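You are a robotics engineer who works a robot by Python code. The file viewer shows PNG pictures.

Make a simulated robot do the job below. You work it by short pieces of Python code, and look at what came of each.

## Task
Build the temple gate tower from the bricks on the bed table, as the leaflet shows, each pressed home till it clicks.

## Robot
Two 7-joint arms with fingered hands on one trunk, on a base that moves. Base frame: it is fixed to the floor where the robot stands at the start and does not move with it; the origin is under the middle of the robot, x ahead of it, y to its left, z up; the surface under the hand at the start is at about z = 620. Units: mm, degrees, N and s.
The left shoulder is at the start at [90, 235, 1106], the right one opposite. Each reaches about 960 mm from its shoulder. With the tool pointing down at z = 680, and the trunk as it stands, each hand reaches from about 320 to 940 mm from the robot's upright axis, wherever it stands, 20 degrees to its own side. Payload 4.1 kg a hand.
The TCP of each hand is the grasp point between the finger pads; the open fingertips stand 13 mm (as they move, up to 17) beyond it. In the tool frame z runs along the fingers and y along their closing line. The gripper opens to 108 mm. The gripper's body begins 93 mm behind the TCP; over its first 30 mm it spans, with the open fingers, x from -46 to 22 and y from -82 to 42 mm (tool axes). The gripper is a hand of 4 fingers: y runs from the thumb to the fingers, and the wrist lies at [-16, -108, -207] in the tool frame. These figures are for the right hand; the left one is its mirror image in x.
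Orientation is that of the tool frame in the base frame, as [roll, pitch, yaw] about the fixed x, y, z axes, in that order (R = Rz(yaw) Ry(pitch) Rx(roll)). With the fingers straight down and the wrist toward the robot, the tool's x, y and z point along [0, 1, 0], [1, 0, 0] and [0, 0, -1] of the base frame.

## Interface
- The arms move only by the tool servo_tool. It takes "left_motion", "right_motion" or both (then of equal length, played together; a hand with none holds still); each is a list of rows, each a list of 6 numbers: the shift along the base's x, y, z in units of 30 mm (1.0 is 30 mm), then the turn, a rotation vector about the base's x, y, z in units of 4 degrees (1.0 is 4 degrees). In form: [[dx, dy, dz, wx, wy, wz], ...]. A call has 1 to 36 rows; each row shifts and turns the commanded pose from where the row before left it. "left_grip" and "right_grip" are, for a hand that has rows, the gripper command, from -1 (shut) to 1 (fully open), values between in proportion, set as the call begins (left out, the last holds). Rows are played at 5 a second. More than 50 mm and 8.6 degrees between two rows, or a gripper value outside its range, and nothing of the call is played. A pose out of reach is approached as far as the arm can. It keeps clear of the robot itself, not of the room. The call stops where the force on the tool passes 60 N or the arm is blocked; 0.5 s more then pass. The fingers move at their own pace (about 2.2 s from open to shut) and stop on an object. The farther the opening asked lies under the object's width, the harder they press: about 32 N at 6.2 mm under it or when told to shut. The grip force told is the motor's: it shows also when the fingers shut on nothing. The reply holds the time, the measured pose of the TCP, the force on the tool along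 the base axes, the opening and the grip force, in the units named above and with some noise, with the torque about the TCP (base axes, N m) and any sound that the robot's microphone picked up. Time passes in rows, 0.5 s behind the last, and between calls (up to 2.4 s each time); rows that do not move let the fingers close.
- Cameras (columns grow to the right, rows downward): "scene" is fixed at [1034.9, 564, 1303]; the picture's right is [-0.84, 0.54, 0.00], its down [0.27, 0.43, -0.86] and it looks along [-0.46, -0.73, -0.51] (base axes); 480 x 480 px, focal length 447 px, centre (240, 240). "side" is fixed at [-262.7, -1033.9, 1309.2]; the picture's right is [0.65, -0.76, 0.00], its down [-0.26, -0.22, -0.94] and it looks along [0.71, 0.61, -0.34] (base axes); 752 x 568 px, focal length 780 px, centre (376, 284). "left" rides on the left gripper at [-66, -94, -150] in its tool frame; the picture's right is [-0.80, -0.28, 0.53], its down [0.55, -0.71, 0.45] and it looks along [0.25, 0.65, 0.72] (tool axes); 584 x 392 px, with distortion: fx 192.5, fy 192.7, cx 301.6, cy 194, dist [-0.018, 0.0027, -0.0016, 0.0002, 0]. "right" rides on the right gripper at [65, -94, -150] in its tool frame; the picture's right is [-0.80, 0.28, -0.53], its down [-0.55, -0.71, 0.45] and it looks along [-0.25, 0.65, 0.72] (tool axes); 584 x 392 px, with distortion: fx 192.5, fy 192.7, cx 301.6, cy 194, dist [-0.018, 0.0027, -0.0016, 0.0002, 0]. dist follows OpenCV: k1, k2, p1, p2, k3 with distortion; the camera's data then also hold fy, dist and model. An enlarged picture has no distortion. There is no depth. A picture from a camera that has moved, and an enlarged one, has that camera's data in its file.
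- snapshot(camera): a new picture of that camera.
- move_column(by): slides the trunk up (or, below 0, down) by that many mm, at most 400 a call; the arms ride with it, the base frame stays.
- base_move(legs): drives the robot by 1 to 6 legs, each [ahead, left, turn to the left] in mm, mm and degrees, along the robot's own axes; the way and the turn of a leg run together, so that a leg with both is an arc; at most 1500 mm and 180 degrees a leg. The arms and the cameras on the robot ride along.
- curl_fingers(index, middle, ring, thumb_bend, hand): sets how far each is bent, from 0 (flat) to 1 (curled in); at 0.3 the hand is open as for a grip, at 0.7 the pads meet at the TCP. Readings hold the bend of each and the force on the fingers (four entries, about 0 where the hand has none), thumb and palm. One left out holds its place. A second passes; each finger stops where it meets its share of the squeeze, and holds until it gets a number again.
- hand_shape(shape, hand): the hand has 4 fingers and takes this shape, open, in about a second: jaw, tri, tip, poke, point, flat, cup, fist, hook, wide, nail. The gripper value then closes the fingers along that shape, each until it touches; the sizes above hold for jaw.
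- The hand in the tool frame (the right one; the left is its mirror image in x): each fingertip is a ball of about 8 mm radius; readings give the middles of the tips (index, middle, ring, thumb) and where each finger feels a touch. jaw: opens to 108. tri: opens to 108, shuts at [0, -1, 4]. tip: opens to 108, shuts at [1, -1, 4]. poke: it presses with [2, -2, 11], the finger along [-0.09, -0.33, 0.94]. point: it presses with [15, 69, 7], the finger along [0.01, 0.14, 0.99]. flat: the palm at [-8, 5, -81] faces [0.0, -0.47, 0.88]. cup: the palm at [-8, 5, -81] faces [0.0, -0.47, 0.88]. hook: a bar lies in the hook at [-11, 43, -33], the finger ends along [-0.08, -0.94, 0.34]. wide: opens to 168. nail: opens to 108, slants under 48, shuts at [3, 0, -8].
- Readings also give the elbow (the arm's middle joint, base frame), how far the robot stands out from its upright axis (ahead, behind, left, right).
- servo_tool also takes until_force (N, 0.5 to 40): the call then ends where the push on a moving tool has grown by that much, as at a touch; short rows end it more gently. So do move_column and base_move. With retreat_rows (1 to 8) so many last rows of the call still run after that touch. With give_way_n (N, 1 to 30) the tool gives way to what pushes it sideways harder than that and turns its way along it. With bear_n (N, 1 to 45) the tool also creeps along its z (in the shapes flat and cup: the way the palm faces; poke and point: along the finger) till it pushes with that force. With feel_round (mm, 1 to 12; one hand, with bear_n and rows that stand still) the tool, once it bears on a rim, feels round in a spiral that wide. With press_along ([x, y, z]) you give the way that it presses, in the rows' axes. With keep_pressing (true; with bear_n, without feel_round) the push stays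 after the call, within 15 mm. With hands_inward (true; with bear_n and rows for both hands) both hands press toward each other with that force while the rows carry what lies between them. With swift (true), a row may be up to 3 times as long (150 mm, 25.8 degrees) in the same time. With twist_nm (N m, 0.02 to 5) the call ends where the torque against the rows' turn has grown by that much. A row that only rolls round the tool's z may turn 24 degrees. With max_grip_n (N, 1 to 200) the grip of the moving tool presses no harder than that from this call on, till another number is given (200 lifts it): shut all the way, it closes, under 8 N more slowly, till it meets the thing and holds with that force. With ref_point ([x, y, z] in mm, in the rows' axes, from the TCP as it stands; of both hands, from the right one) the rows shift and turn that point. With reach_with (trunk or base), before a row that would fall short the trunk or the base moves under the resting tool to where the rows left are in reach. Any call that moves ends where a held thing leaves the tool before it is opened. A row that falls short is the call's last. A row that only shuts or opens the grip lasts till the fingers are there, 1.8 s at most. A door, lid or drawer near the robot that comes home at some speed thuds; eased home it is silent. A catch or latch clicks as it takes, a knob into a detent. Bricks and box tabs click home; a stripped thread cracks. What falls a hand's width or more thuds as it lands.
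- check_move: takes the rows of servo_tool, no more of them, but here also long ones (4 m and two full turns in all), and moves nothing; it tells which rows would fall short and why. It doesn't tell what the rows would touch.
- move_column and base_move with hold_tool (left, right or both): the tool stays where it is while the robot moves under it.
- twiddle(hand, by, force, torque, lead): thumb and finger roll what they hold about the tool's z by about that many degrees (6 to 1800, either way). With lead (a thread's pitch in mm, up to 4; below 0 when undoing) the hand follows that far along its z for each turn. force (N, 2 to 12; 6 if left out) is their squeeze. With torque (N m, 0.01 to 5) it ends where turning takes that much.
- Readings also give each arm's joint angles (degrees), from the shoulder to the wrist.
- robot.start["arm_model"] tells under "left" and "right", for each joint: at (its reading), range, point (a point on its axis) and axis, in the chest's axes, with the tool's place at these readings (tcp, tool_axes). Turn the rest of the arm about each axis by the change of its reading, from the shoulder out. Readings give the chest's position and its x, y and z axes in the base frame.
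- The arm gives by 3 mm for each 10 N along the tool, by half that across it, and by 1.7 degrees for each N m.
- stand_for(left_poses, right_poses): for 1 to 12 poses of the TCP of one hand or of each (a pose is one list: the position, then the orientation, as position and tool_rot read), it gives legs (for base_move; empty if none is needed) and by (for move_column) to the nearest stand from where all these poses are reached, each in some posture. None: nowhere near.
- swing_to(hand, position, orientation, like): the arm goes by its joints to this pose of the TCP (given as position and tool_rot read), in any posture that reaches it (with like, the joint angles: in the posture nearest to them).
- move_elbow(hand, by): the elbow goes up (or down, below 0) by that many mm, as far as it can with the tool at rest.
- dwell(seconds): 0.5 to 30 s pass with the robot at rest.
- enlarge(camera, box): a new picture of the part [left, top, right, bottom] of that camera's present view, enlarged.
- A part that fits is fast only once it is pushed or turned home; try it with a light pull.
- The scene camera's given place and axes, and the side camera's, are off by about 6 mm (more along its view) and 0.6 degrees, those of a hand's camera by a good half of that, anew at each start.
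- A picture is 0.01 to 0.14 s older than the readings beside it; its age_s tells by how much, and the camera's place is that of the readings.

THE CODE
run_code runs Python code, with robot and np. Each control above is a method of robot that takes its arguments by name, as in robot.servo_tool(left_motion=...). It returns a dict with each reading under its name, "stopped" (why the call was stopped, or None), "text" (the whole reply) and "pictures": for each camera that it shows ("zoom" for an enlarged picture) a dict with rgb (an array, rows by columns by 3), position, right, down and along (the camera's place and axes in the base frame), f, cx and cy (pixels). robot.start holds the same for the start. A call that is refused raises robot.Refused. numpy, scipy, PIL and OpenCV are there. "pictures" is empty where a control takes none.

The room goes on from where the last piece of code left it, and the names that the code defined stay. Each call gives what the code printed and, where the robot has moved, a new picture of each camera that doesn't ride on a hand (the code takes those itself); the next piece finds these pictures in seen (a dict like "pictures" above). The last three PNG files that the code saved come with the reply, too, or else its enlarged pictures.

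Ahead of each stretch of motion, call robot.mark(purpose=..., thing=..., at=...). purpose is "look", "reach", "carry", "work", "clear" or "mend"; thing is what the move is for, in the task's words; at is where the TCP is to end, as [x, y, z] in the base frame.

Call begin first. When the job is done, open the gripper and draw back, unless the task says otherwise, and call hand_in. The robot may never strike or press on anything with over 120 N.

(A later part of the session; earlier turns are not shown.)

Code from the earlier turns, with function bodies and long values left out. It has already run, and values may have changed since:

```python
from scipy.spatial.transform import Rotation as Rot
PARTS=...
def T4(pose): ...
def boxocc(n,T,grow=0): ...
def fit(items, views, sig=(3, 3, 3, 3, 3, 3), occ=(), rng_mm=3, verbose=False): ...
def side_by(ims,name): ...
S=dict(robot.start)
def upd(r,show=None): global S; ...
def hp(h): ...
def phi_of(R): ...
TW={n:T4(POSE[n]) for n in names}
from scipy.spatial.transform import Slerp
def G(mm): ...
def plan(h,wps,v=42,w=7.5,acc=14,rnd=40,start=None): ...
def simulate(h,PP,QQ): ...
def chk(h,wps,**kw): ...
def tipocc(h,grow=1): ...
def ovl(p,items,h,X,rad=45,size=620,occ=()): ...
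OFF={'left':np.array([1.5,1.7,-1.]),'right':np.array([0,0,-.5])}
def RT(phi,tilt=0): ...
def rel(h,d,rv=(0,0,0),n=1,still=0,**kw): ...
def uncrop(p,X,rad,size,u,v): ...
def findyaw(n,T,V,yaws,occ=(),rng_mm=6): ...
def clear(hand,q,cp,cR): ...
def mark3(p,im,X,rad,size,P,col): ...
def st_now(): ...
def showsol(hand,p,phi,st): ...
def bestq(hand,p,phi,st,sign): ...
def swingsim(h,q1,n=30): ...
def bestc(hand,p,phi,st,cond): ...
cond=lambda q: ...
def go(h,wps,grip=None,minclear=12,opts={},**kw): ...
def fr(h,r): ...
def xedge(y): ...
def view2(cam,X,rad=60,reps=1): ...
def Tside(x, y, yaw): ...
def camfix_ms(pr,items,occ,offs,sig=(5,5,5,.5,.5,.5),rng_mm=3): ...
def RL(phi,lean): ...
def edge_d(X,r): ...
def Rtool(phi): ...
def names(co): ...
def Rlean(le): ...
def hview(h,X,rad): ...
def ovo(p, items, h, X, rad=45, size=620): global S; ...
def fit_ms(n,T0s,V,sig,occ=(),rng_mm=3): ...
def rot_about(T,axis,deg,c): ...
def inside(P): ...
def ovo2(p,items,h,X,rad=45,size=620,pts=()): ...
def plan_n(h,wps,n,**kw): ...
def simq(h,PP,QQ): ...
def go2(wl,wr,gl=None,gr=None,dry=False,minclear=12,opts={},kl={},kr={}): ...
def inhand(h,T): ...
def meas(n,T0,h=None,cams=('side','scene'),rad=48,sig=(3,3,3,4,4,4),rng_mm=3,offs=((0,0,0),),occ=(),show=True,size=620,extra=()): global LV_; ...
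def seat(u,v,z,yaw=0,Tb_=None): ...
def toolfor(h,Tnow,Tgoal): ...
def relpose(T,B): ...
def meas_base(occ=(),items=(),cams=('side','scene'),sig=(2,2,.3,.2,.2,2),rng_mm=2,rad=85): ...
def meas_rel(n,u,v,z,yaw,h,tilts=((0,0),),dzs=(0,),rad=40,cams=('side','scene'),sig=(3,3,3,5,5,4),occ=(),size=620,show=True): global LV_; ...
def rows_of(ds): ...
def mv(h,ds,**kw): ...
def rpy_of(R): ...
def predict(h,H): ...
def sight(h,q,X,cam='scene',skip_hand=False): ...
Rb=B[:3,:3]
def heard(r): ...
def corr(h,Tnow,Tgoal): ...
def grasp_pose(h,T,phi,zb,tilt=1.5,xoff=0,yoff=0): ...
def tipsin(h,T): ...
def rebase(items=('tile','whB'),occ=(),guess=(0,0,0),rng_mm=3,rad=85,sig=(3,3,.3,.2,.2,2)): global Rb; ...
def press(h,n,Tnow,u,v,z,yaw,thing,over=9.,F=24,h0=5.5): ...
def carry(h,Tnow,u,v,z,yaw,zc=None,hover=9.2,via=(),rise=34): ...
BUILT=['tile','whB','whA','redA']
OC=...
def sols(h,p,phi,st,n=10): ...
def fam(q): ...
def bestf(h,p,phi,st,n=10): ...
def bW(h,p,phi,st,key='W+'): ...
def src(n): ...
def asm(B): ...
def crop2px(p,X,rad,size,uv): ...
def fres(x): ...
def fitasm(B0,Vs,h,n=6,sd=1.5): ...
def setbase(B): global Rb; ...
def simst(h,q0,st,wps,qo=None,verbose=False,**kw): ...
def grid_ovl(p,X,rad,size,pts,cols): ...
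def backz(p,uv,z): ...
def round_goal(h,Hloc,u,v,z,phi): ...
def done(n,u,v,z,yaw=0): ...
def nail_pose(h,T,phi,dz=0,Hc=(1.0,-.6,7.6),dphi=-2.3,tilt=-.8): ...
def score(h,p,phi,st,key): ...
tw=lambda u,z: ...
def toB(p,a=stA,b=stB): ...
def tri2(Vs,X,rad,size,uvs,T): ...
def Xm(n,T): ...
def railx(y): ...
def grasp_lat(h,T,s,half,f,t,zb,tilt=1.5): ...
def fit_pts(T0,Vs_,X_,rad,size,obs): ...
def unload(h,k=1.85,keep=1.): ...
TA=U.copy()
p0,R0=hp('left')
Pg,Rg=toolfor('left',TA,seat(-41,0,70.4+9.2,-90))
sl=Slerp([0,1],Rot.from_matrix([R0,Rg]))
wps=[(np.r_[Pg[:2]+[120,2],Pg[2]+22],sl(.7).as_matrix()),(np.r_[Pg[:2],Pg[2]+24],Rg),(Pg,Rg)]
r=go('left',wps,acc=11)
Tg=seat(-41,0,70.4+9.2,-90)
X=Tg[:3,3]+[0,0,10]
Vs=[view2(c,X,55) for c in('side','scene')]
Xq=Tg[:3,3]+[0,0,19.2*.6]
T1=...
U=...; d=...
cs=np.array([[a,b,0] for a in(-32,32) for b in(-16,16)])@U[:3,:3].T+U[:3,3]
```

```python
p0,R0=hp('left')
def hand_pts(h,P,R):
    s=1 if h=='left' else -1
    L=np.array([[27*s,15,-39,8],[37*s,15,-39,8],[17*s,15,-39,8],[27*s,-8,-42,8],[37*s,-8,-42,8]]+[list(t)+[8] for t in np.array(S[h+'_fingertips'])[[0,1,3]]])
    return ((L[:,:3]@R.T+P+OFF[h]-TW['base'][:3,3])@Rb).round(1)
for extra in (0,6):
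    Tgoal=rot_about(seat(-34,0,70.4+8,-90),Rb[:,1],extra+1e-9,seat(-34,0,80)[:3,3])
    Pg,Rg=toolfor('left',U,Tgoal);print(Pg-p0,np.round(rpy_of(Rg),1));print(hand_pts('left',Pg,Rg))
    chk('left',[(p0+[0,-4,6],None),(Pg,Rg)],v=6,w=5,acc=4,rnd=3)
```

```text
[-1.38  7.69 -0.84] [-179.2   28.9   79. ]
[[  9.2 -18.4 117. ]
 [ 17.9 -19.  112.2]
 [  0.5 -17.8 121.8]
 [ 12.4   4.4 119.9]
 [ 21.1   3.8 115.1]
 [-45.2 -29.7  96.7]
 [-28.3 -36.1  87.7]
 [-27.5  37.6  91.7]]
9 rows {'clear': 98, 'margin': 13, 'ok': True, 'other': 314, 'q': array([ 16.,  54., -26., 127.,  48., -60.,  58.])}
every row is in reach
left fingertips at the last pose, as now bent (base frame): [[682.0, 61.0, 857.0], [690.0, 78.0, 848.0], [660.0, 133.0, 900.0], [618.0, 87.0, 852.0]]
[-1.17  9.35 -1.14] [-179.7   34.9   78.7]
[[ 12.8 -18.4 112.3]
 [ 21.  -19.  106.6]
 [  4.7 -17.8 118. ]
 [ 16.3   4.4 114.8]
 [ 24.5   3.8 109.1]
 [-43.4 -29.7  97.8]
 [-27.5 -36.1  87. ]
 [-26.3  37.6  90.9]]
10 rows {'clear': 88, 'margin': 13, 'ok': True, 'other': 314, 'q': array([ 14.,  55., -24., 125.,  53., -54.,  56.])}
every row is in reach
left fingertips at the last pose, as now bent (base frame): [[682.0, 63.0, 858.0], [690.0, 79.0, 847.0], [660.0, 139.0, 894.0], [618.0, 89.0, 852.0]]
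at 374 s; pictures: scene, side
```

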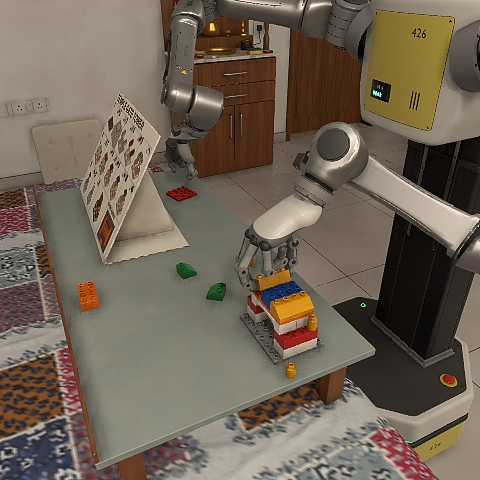

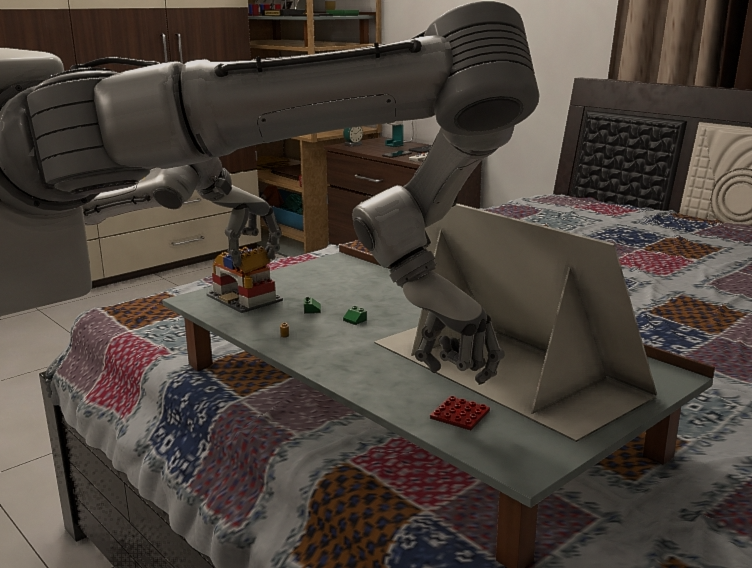

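```python
print(relpose(U,TW['base']), hp('left')[0], S['left_ft_force'] if 'left_ft_force' in S else None)
print([k for k in S.keys()])
X=U[:3,3]+[0,0,12]
Vs=[view2(c_,X,45) for c_ in('side','scene')]+[hview('left',X,45)]
side_by([ovo(p,[('yelB',U)],'left',X,45,600) for p in Vs],'a.png')
print(PARTS.keys()); print(PARTS['yelB'][:4] if len(PARTS['yelB'])>3 else PARTS['yelB'])
```

```text
[-32.83  -2.53  80.42  28.05  -3.56 -83.03] [654.8  69.9 859.6] [-0.3, -1.1, 5.0]
['stopped', 'text', 't', 'left_position', 'left_tool_rot', 'left_ft_force', 'left_moment', 'left_finger_gap', 'left_grip_force', 'left_shape', 'left_bend', 'left_finger forces', 'left_fingertips', 'left_joint angles', 'left_elbow', 'right_position', 'right_tool_rot', 'right_ft_force', 'right_moment', 'right_finger_gap', 'right_grip_force', 'right_shape', 'right_bend', 'right_finger forces', 'right_fingertips', 'right_joint angles', 'right_elbow', 'trunk travel left (down, up)', 'robot x, y, heading', 'stands out', 'chest position', 'chest axes', 'pictures', 'arm_model', "left joints allow a turn about the tool's z of", 'left_mean force', 'right_mean force', 'stopped in row 3 (left hand)', 'left_touch', 'stopped in row 7 (left hand)', 'right hand out of reach, approached as far as the arm can', "right joints allow a turn about the tool's z of", 'right_touch', 'stopped in row 1 (right hand)', 'heard', 'stopped in row 4 (left hand)', 'stopped in row 5 (left hand)', 'stopped in row 5 (right hand)', 'stopped in row 4 (right hand)']
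dict_keys(['base', 'tile', 'whA', 'whB', 'redA', 'redB', 'archA', 'archB', 'r1', 'r2', 'r3', 'r4', 'orA', 'orB', 'yelA', 'yelB', 'blue', 'redP', 'grA', 'grB', 'orBr'])
(4, 2, 19.2, 's')
at 374 s; pictures: a.png
```

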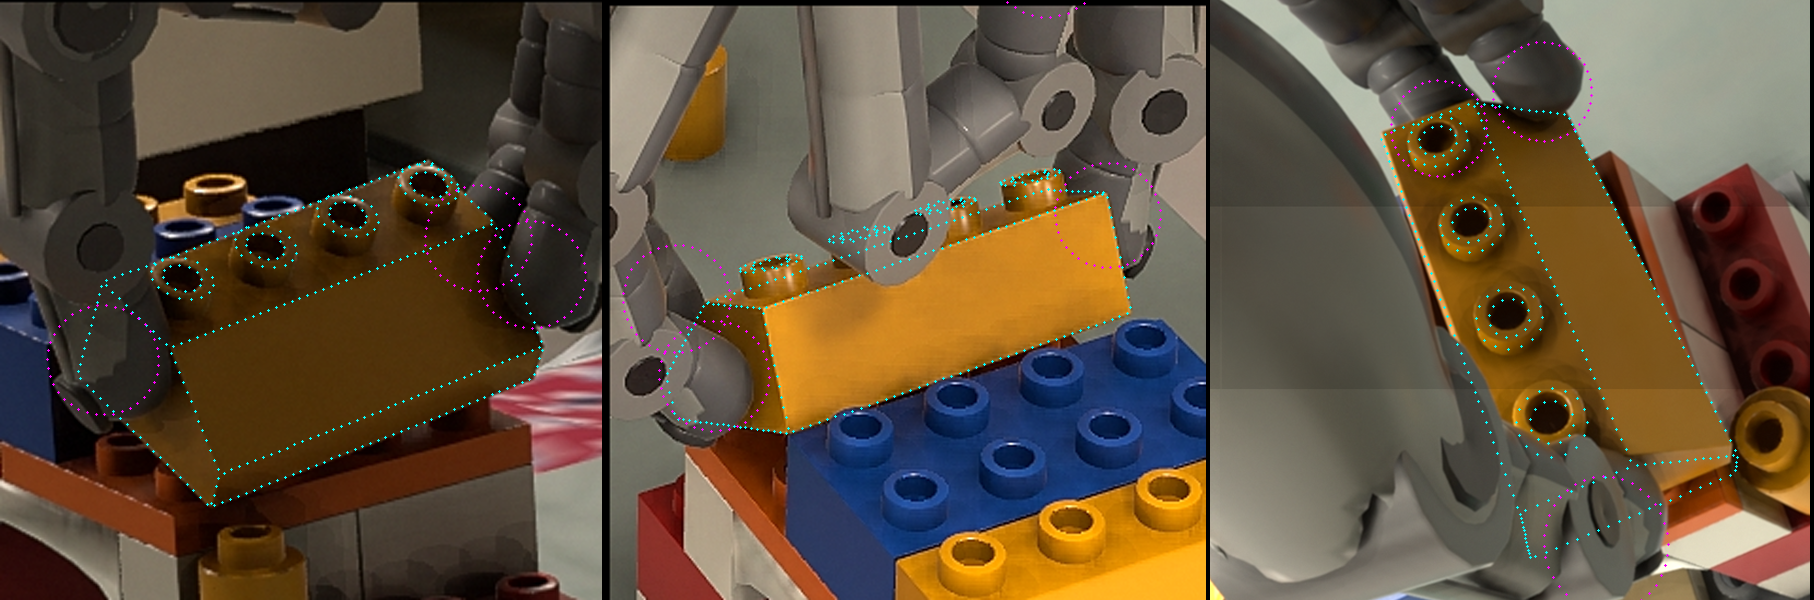

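```python
h='left'
p0,R0=hp(h)
Pg,Rg=toolfor(h,U,seat(-34,0,79.4,-90))
print(Pg,rpy_of(Rg))
wps=[(p0+[0,-4,6],None),(Pg,Rg)]
robot.mark(purpose='mend',thing='yellow slope brick',at=[float(a) for a in Pg])
Uh=np.linalg.inv(np.block([[R0,(p0+OFF[h])[:,None]],[np.array([[0,0,0,1.]])]]))@U
r=go(h,wps,v=6,w=5,acc=4,rnd=3,opts=dict(until_force=12))
fr(h,r)
U=meas_rel('yelB',-34,0,79.4,-90,h,tilts=((0,0),(0,-6),(0,-12),(0,-20),(0,6)),dzs=(0,2),rad=45,cams=('side','scene','left'))
tipsin(h,U)
```

```text
[653.42  77.59 859.76] [-179.2145446766517, 28.906951804068868, 78.98982233268269]
t 377.3 left p [652.9, 77.8, 857.3] rot [-178.7, 29.0, 79.1] F [-0.6, -0.6, 0.0] gap 53.8 gf 4.2 | stop: None | left joints allow a turn about the tool's z of: [220.0, -110.0]
   err [ 0.52 -0.21  2.46] q [15.7, 54.0, -25.9, 127.3, 47.7, -60.7, 57.6] clear 98 sim 99
   tips [[-9.6, 30.2, 4.2], [9.2, 36.1, 3.8], [27.4, -5.6, -66.6], [3.4, -37.2, 3.7]] ff [0.4, 3.4, 0.1, 0.1, 3.5, 0.1] touch [[-4.1, 29.7, 6.0], [8.5, 31.0, 4.9], None, [3.8, -34.3, 2.9]] M [0.02, 0.04, -0.03] bend [0.53, 0.49, 0.99, 0.49]
   yelB off seat (u,v,z,rx,ry,rz) [ 2.32  0.18 -3.3   1.37 -3.15  0.01] inl 0.49 n 385
   tips in part [[28.4, -11.9, 20.3], [35.7, 3.7, 10.7], [-37.8, 4.7, 13.3]]
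at 377 s; pictures: scene, side, a.png
```

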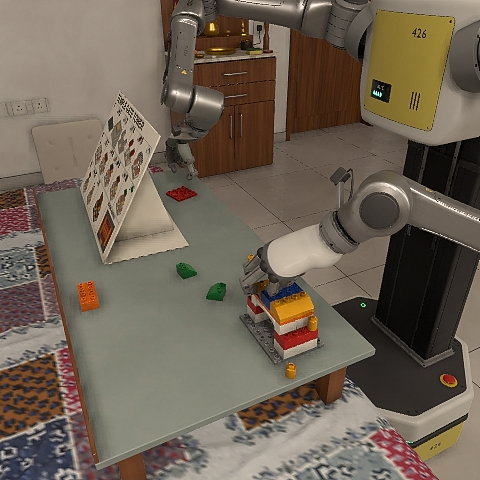

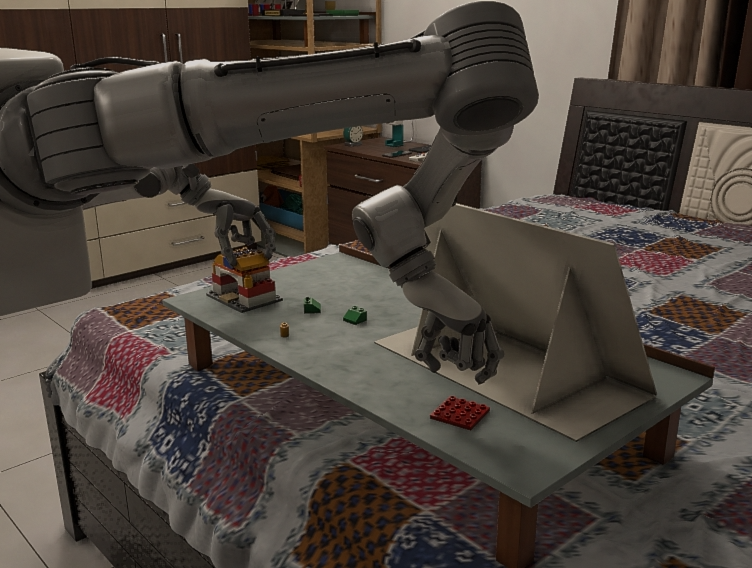

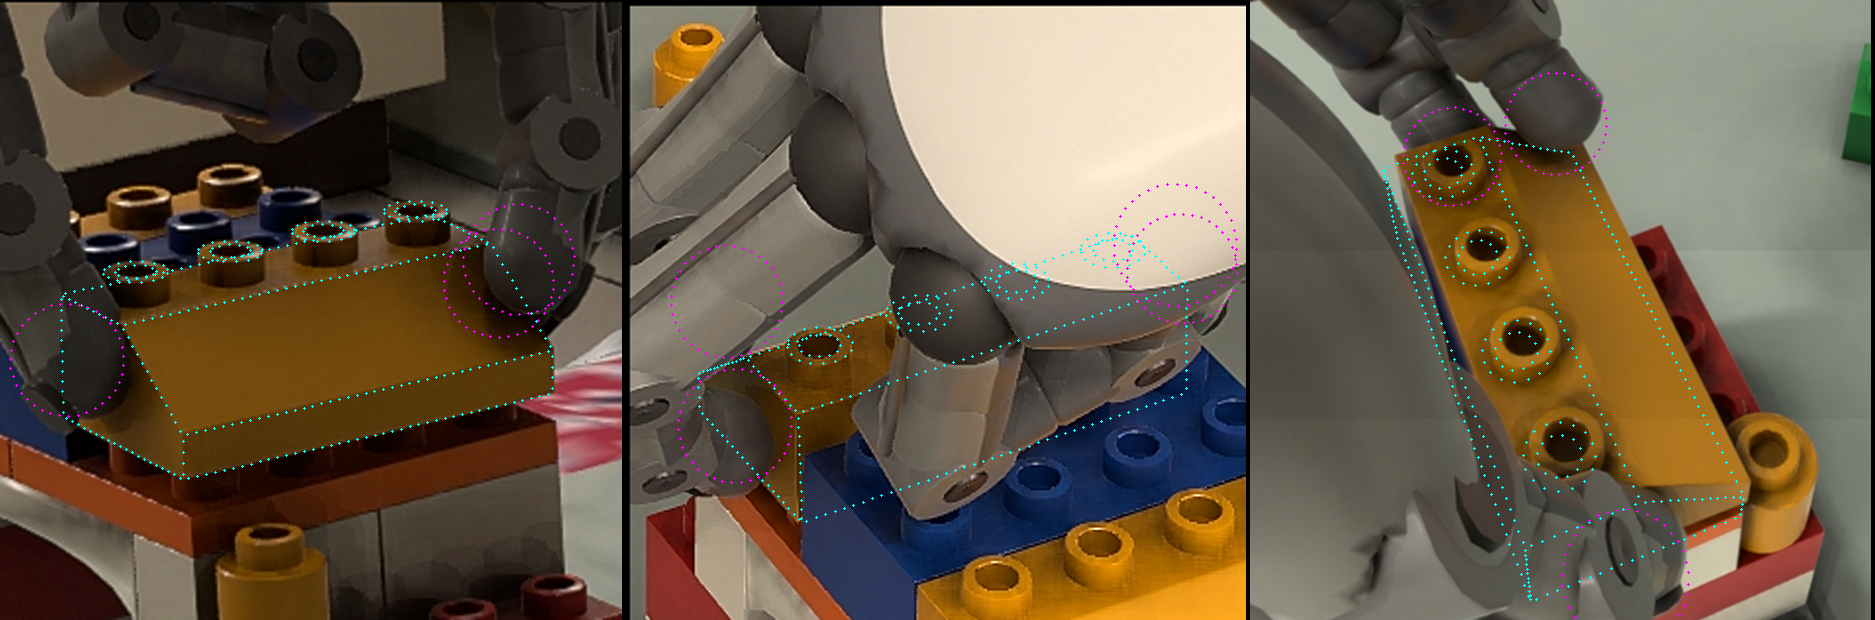

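```python
p,R=hp('left');Tp=np.block([[R,(p+OFF['left'])[:,None]],[np.array([[0,0,0,1.]])]])@Uh
print('rigid pred',relpose(Tp,TW['base']),'fit',relpose(U,TW['base']))
X=seat(-24,0,80)[:3,3]
Vs=[view2(c_,X,45) for c_ in('side','scene')]+[hview('left',X,45)]
side_by([ovo(p_,[('yelB',Tp),('blue',TW['blue']),('orB',TW['orB'])],'left',X,45,640) for p_ in Vs],'a.png')
```

```text
rigid pred [-33.87   0.69  76.95  -0.06   0.46 -90.14] fit [-31.68   0.18  76.1    3.16   1.36 -89.92]
at 377 s; pictures: a.png
```

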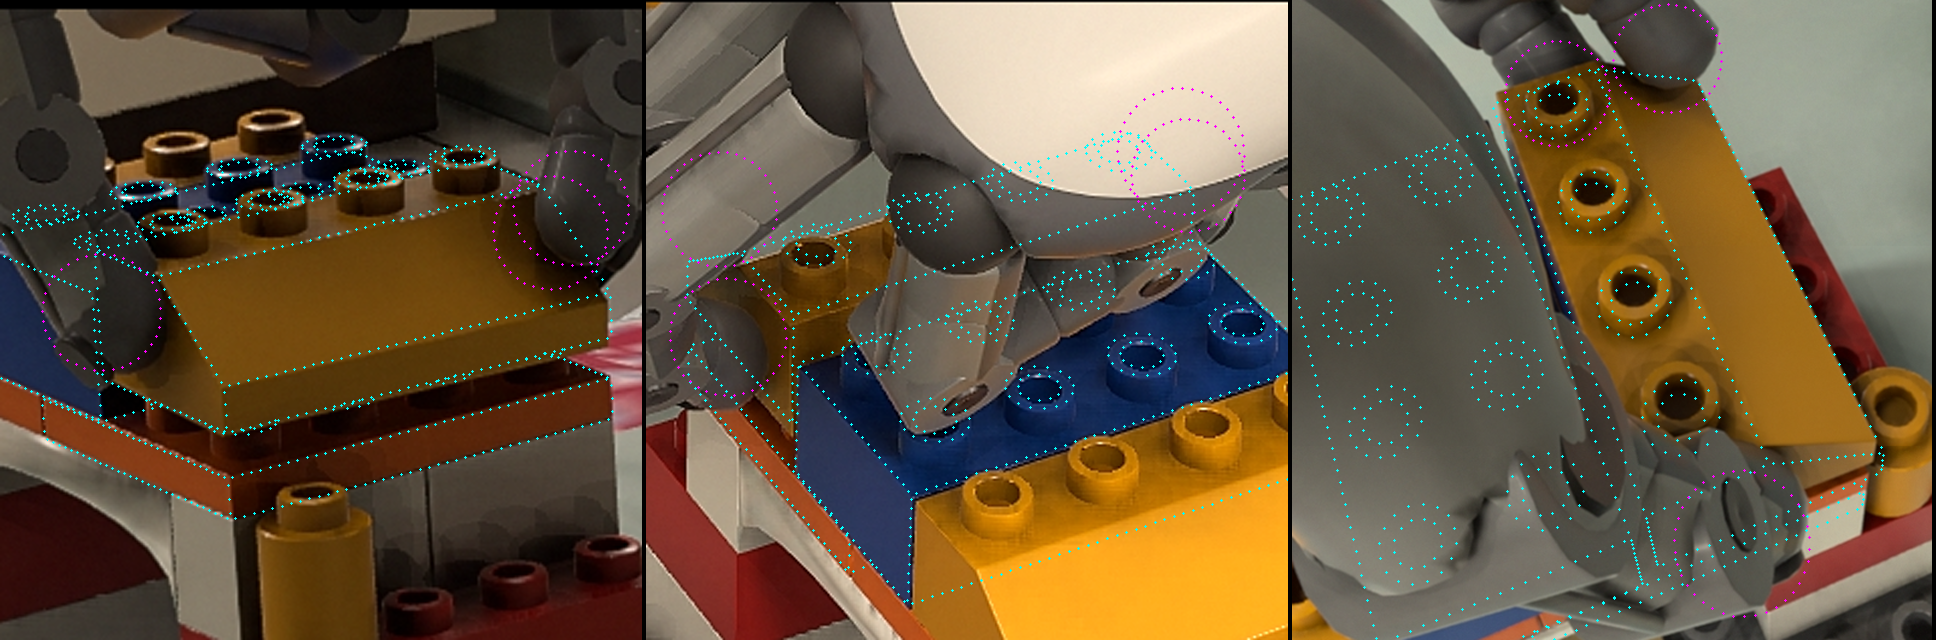

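```python
p,R=hp('left')
occ=[('sph',p+R@np.array(x),r_) for x,r_ in [((27,15,-39),13),((27,4,-40),13),((27,-8,-42),13),((27,-6,-55),13),((27,28,-48),13),((20,30,-70),25),((10,10,-90),40),((10,40,-90),35),((20,-20,-100),40)]]+[boxocc('blue',TW['blue'],-.15)]
X=Tp[:3,3]+[0,0,11]
Vs=[view2(c_,X,45) for c_ in('side','scene')]
for T0 in (Tp,U):
    Ts,d,info=fit([('yelB',T0)],Vs,sig=(3,3,3,3,3,2),occ=occ+tipocc('left'),rng_mm=2)
    print(relpose(Ts[0],TW['base']),info)
U2=Ts[0]
side_by([ovl(p_,[('yelB',U2)],None,X,45,800,occ=occ+tipocc('left')) for p_ in Vs],'a.png')
```

```text
[-31.3   -0.27  75.94   2.99   1.18 -90.37] {'n': 316, 'med': 0.09361883605657625, 'inl': 0.7103658536585366}
[-31.26  -0.26  75.94   3.09   1.21 -90.35] {'n': 315, 'med': 0.08586896146351634, 'inl': 0.7239263803680982}
at 377 s; pictures: a.png
```

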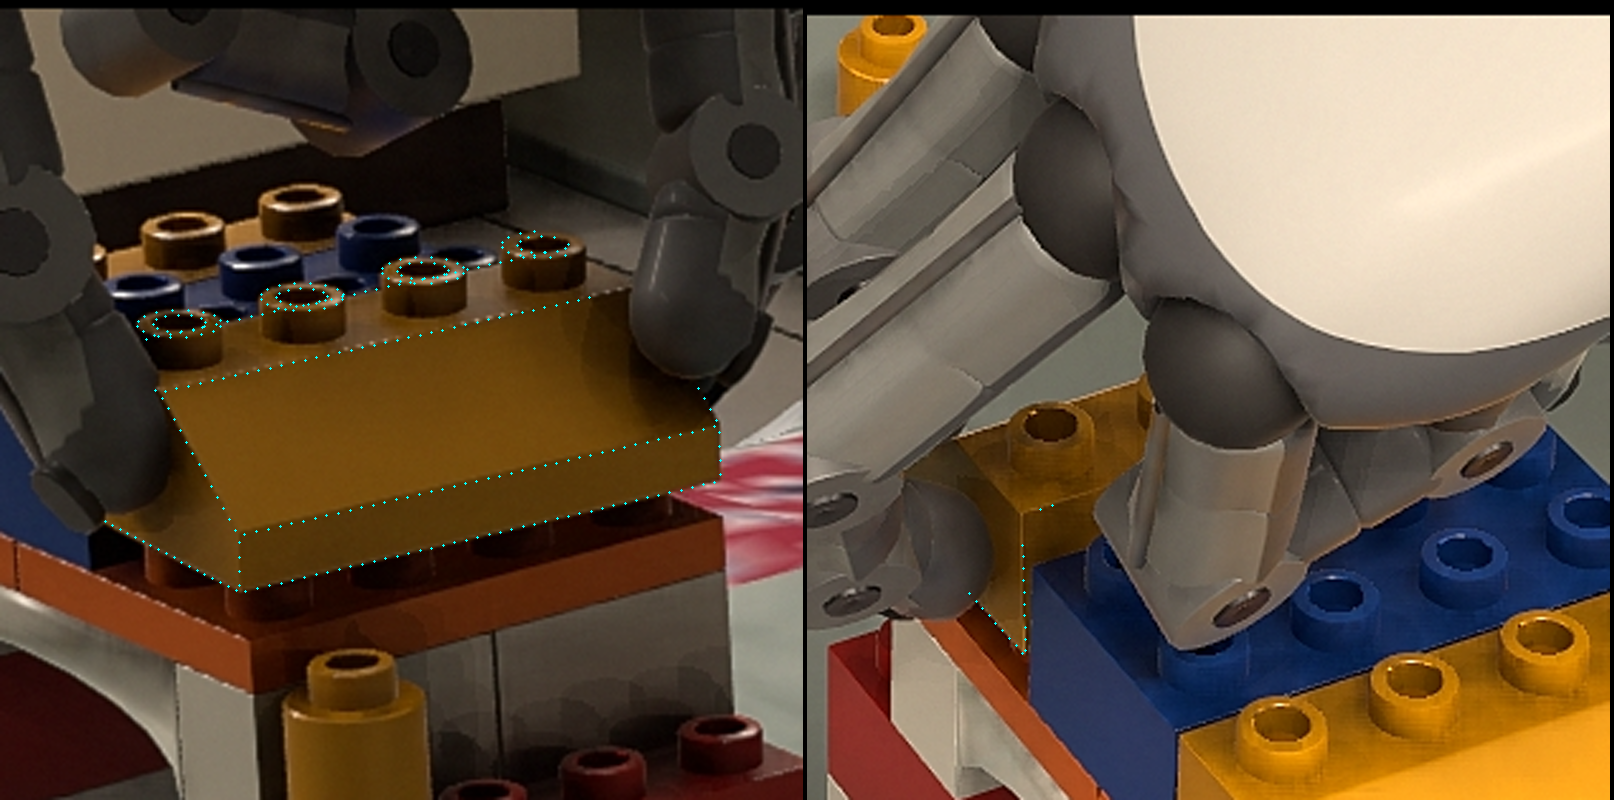

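```python
h='left'
d=Rb@np.array([-0.3,0.2,0])
p0=hp(h)[0]
robot.mark(purpose='mend',thing='yellow slope brick',at=[float(a) for a in p0+d+[0,0,-4]])
r=mv(h,[(d[0],d[1],-1.5),(0,0,-1.5),(0,0,-1.5),(0,0,-1.5)],until_force=6);fr(h,r);print(heard(r))
def meas_y(z=74):
    p,R=hp('left')
    occ=[('sph',p+R@np.array(x),r_) for x,r_ in [((27,15,-39),13),((27,4,-40),13),((27,-8,-42),13),((27,-6,-55),13),((27,28,-48),13),((20,30,-70),22),((10,10,-90),36),((10,40,-90),32)]]+[boxocc('blue',TW['blue'],-.15)]+tipocc('left')
    Tp=seat(-32,0,z,-90);X=Tp[:3,3]+[0,0,11]
    Vs=[view2(c_,X,45) for c_ in('side','scene')]
    Ts,d,info=fit([('yelB',Tp)],Vs,sig=(3,3,3,3,3,2),occ=occ,rng_mm=2)
    print(relpose(Ts[0],TW['base']),info)
    side_by([ovo(p_,[('yelB',Ts[0]),('orB',TW['orB'])],'left',X,45,800) for p_ in Vs],'a.png')
    return Ts[0]
U=meas_y();tipsin(h,U)
```

```text
t 378.8 left p [654.7, 77.6, 854.6] rot [-179.1, 29.1, 79.1] F [-0.1, 0.3, 1.1] gap 53.7 gf 4.4 | stop: stopped in row 4 (left hand): the force on the tool changed by as much as was asked; the commanded pose now lies on the row's line, as far along as the tool got | left joints allow a turn about the tool's z of: [220.0, -110.0] stopped in row 4 (left hand): the force on the tool changed by as much as was asked; the commanded pose now lies on the row's line, as far along as the tool got
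   tips [[-9.6, 30.7, 3.7], [9.2, 35.0, 4.2], [27.1, -5.7, -68.4], [3.4, -37.2, 3.7]] ff [0.6, 3.8, 0.1, 0.0, 3.3, 0.1] touch [[-3.7, 30.3, 6.1], [8.5, 29.4, 4.4], None, [4.2, -34.1, 3.1]] M [0.03, -0.01, 0.03] bend [0.53, 0.5, 1.0, 0.5]
[]
[-30.89  -0.66  74.1    1.91   0.92 -89.66] {'n': 308, 'med': 0.0909717210648229, 'inl': 0.6428571428571429}
   tips in part [[30.1, -12.9, 19.8], [35.7, 2.5, 9.7], [-36.7, 3.6, 12.8]]
at 379 s; pictures: scene, side, a.png
```

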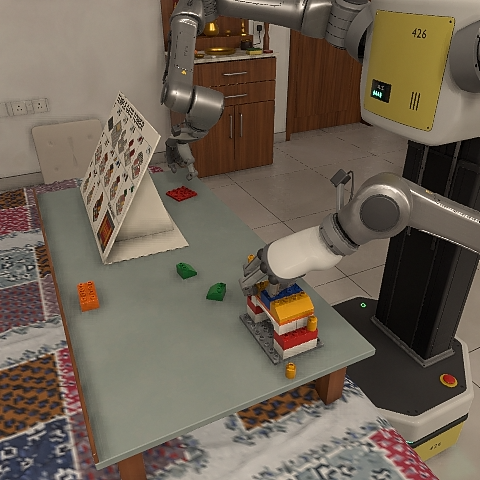

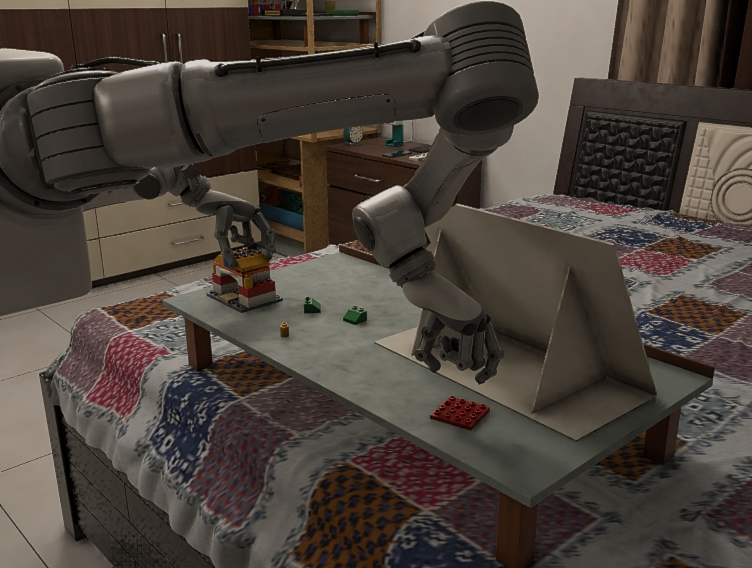

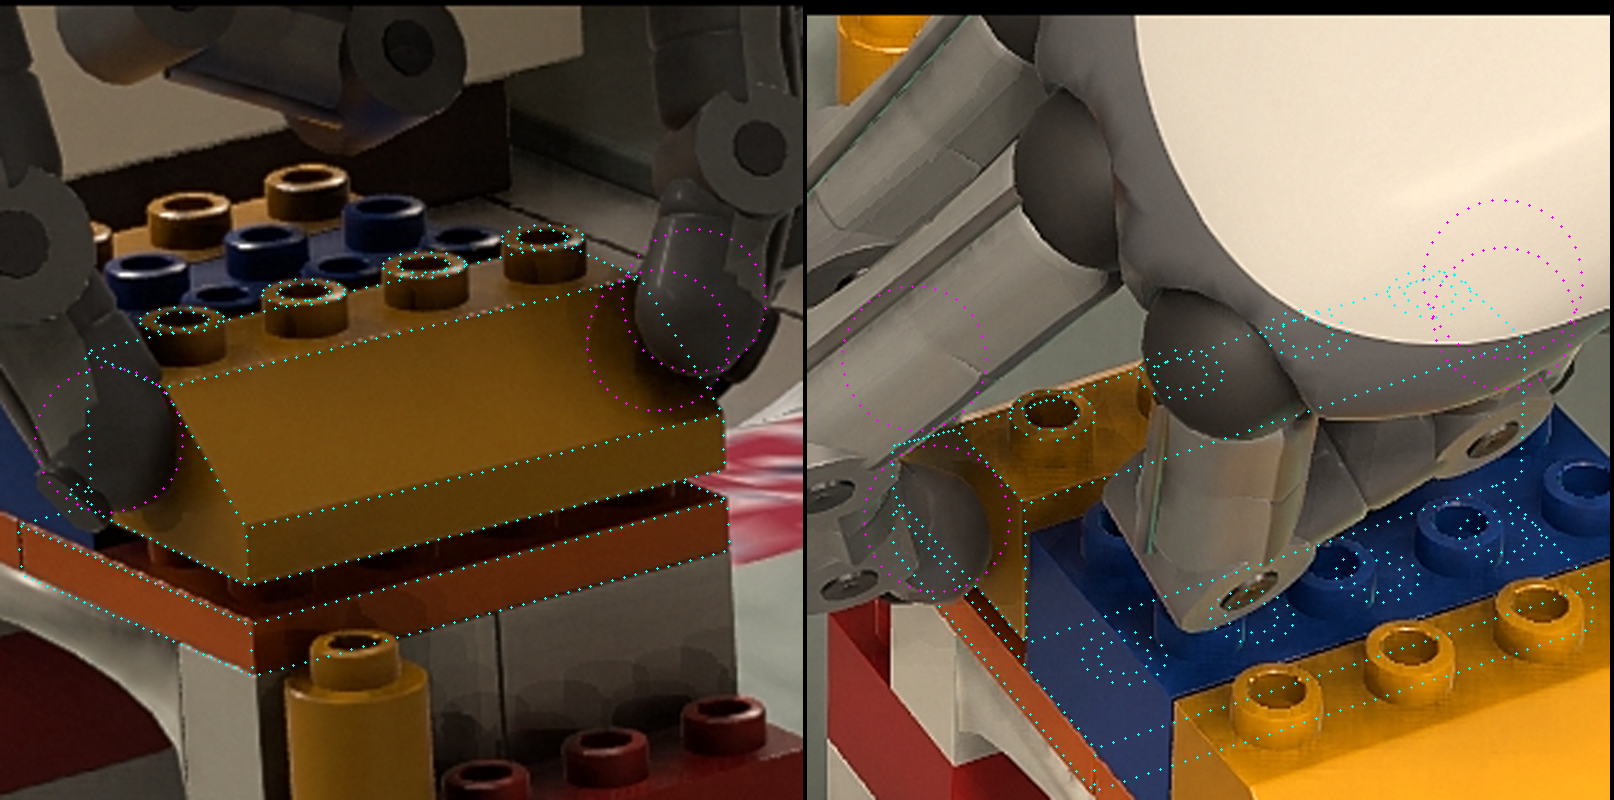

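```python
h='left'
p,R=hp('left')
occH=[('sph',p+R@np.array(x),r_) for x,r_ in [((27,15,-39),13),((27,4,-40),13),((27,-8,-42),13),((27,-6,-55),13),((27,28,-48),13),((20,30,-70),22),((10,10,-90),36),((10,40,-90),32)]]
Vs=rebase(items=tuple(BUILT),occ=tipocc(h)+occH+[boxocc('yelB',U,-.15)]);setbase(TW['base'])
print(relpose(U,TW['base']))
Pg,Rg=grasp_lat(h,seat(-32,0,73.8,-90),1,32,1.0,0.5,10.5)
print(Pg,rpy_of(Rg),phi_of(Rg), p)
rows,PP,QQ=plan(h,[(Pg,Rg)],v=8,w=6,acc=4,rnd=3);print(len(rows),simulate(h,PP,QQ))
```

```text
base [659.47 111.22 762.08  82.98] d [0.51 0.56 0.03 0.04 0.05 0.02] inl 0.63 n 4263
[-31.51  -0.21  74.1    1.91   0.92 -89.68]
[653.83  77.26 850.75] [178.50000000000003, 0.0, 85.8823368799548] -4.117663120045182 [654.7  77.6 854.6]
7 {'clear': 93, 'margin': 13, 'ok': True, 'other': 321, 'q': array([ 28.,  48., -44., 131.,  20., -90.,  66.])}
at 379 s; pictures: 2042_zoom.png, 2043_zoom.png, 2044_zoom.png
```

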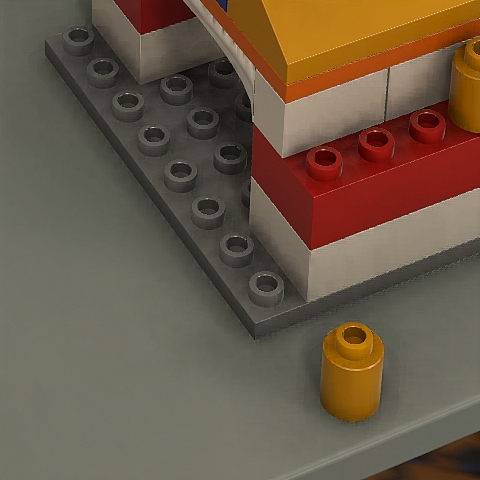

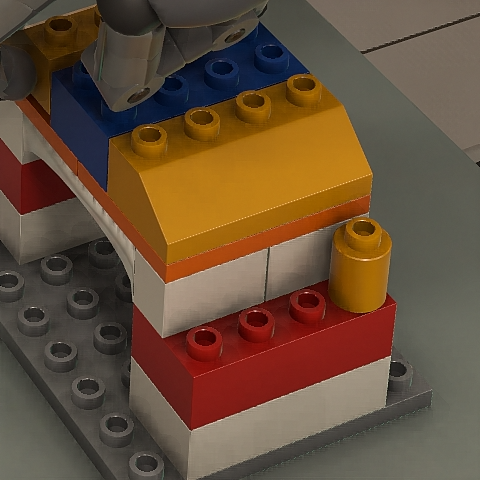

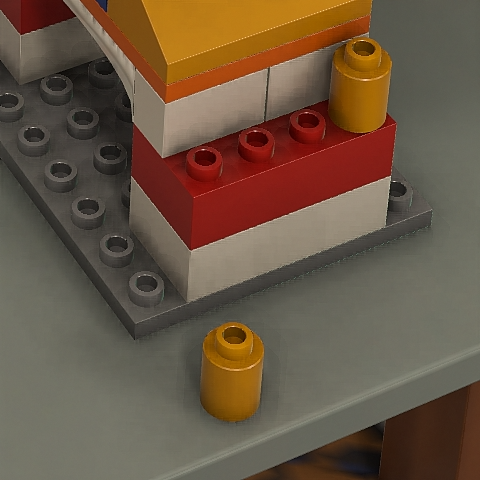

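```python
h='left'
robot.mark(purpose='mend',thing='yellow slope brick',at=[float(a) for a in Pg])
rows,PP,QQ=plan(h,[(Pg,Rg)],v=8,w=6,acc=4,rnd=3)
rows=np.vstack([np.zeros((2,6)),rows])
r=upd(robot.servo_tool(left_motion=rows.tolist(),left_grip=G(82),max_grip_n=200),h);fr(h,r)
U=meas_rel('yelB',-32,0,74,-90,h,rad=48,cams=('side','scene','left'),occ=[boxocc('blue',TW['blue'],-.15)]);tipsin(h,U)
```

```text
t 382.1 left p [652.4, 74.8, 850.8] rot [178.6, 0.0, 86.0] F [0.6, -0.7, -0.1] gap 82.5 gf 0.0 | stop: None | left joints allow a turn about the tool's z of: [260.0, -30.0]
   tips [[-9.6, 48.7, 4.1], [9.9, 49.1, 3.9], [27.4, -6.3, -59.9], [6.0, -49.4, 3.5]] ff [0.0, 0.0, 0.1, 0.1, 0.0, 0.0] touch None M [-0.02, -0.01, 0.03] bend [0.4, 0.39, 0.95, 0.39]
   yelB off seat (u,v,z,rx,ry,rz) [-0.02  0.14  0.08  0.7  -1.64  0.01] inl 0.59 n 524
   tips in part [[48.1, -10.2, 12.0], [47.5, 9.3, 11.7], [-50.6, 0.2, 8.7]]
at 382 s; pictures: scene, side, a.png
```

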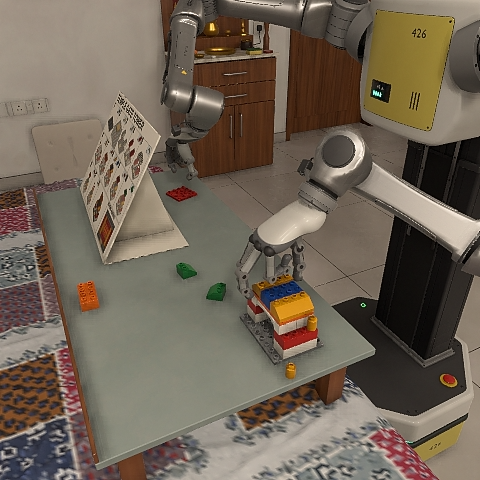

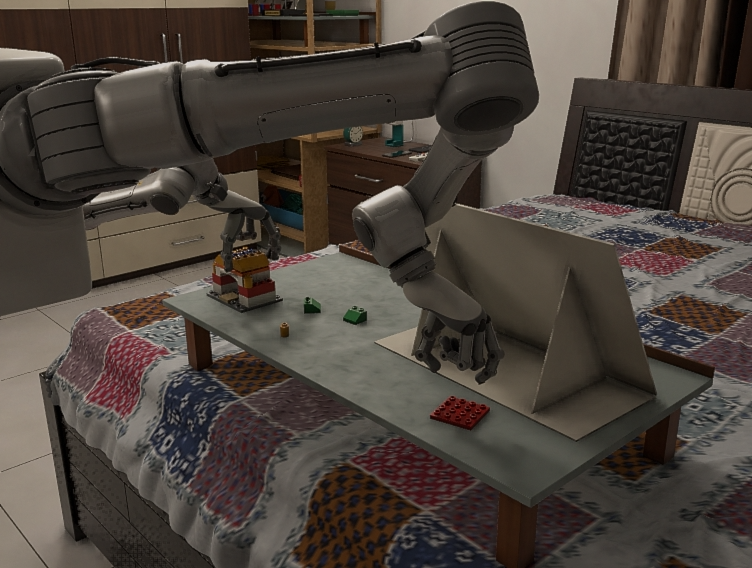

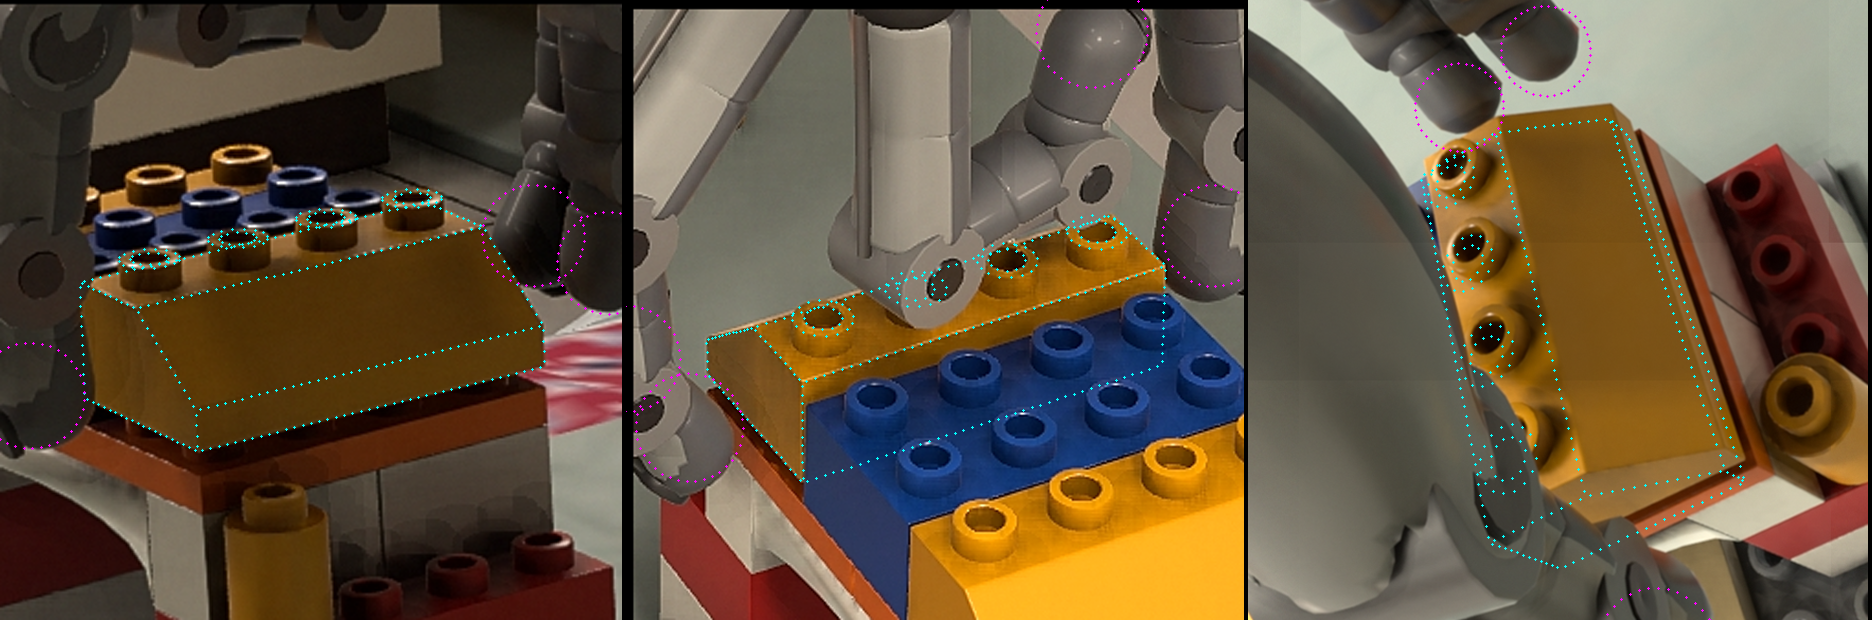

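```python
h='left'
d=Pg-hp(h)[0]+[0,0,-1.2];print(d)
r=mv(h,[tuple(d)]+[(0,0,0)]*6,left_grip=-1,max_grip_n=200);fr(h,r)
U=meas_rel('yelB',-32,0,74,-90,h,rad=48,cams=('side','scene','left'),occ=[boxocc('blue',TW['blue'],-.15)]);tipsin(h,U)
```

```text
[ 1.43  2.46 -1.25]
t 383.9 left p [654.4, 78.9, 849.0] rot [178.7, 0.0, 86.0] F [-0.4, 0.6, 0.5] gap 50.5 gf 32.2 | stop: None | left joints allow a turn about the tool's z of: [260.0, -30.0]
   tips [[-9.4, 33.7, 4.2], [9.1, 35.0, 3.6], [26.2, -7.0, -65.0], [3.7, -38.4, 3.2]] ff [16.2, 15.4, 0.0, 0.0, 32.1, 0.0] touch [[-9.6, 29.7, 3.7], [10.3, 31.3, 3.7], None, [3.0, -33.4, 2.6]] M [-0.03, 0.05, 0.07] bend [0.5, 0.5, 0.99, 0.55]
   yelB off seat (u,v,z,rx,ry,rz) [ 0.03 -0.05  0.23  0.45 -3.17  0.11] inl 0.63 n 391
   tips in part [[34.4, -6.4, 9.3], [34.8, 12.1, 8.9], [-38.2, 2.9, 7.6]]
at 384 s; pictures: scene, side, a.png
```

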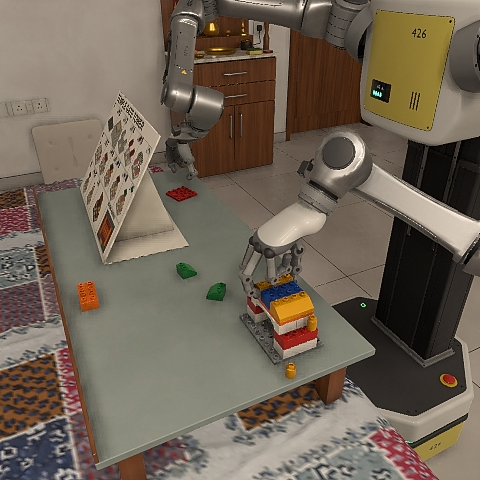

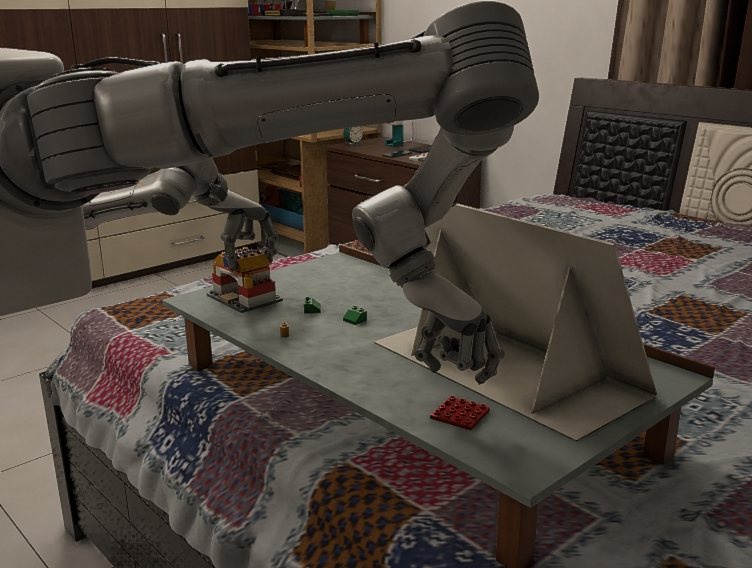

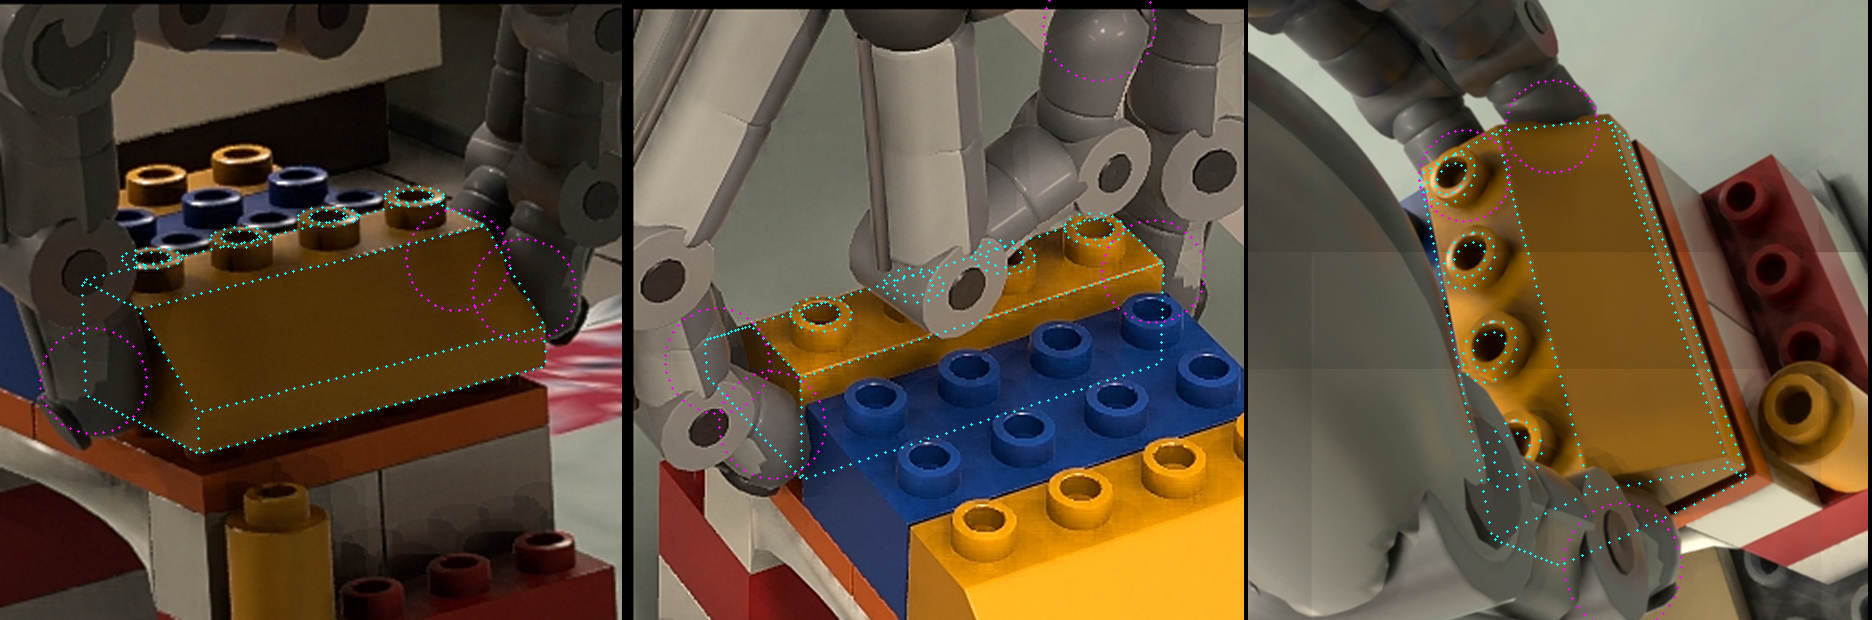

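```python
h='left'
robot.mark(purpose='work',thing='yellow slope brick',at=[float(a) for a in hp(h)[0]+[0,0,-3.8]])
r=mv(h,[(0,0,-5,)]*4,until_force=38);fr(h,r);print(heard(r))
U=meas_rel('yelB',-32,0,70.4,-90,h,dzs=(0,2,3.5),rad=48,cams=('side','scene','left'),occ=[boxocc('blue',TW['blue'],-.15)]);tipsin(h,U)
```

```text
t 385.2 left p [655.7, 77.9, 836.5] rot [178.4, -0.1, 85.9] F [1.6, -0.6, 8.4] gap 48.9 gf 32.1 | stop: None | left joints allow a turn about the tool's z of: [260.0, -40.0] heard: click
   tips [[-8.9, 33.5, 4.0], [9.6, 34.3, 2.7], [26.7, -5.0, -71.2], [3.7, -38.4, 3.2]] ff [13.9, 14.9, 0.0, 0.0, 27.1, 0.1] touch [[-9.7, 29.5, 3.2], [9.7, 29.6, 3.0], None, [4.7, -34.3, 1.6]] M [0.01, -0.21, -0.02] bend [0.51, 0.51, 1.0, 0.55]
['heard: click']
   yelB off seat (u,v,z,rx,ry,rz) [-0.31 -0.06 -0.01  0.04  0.02 -0.11] inl 0.60 n 387
   tips in part [[35.7, -6.8, 0.4], [35.5, 11.7, 1.8], [-36.7, 1.9, -0.8]]
at 385 s; pictures: scene, side, a.png
```

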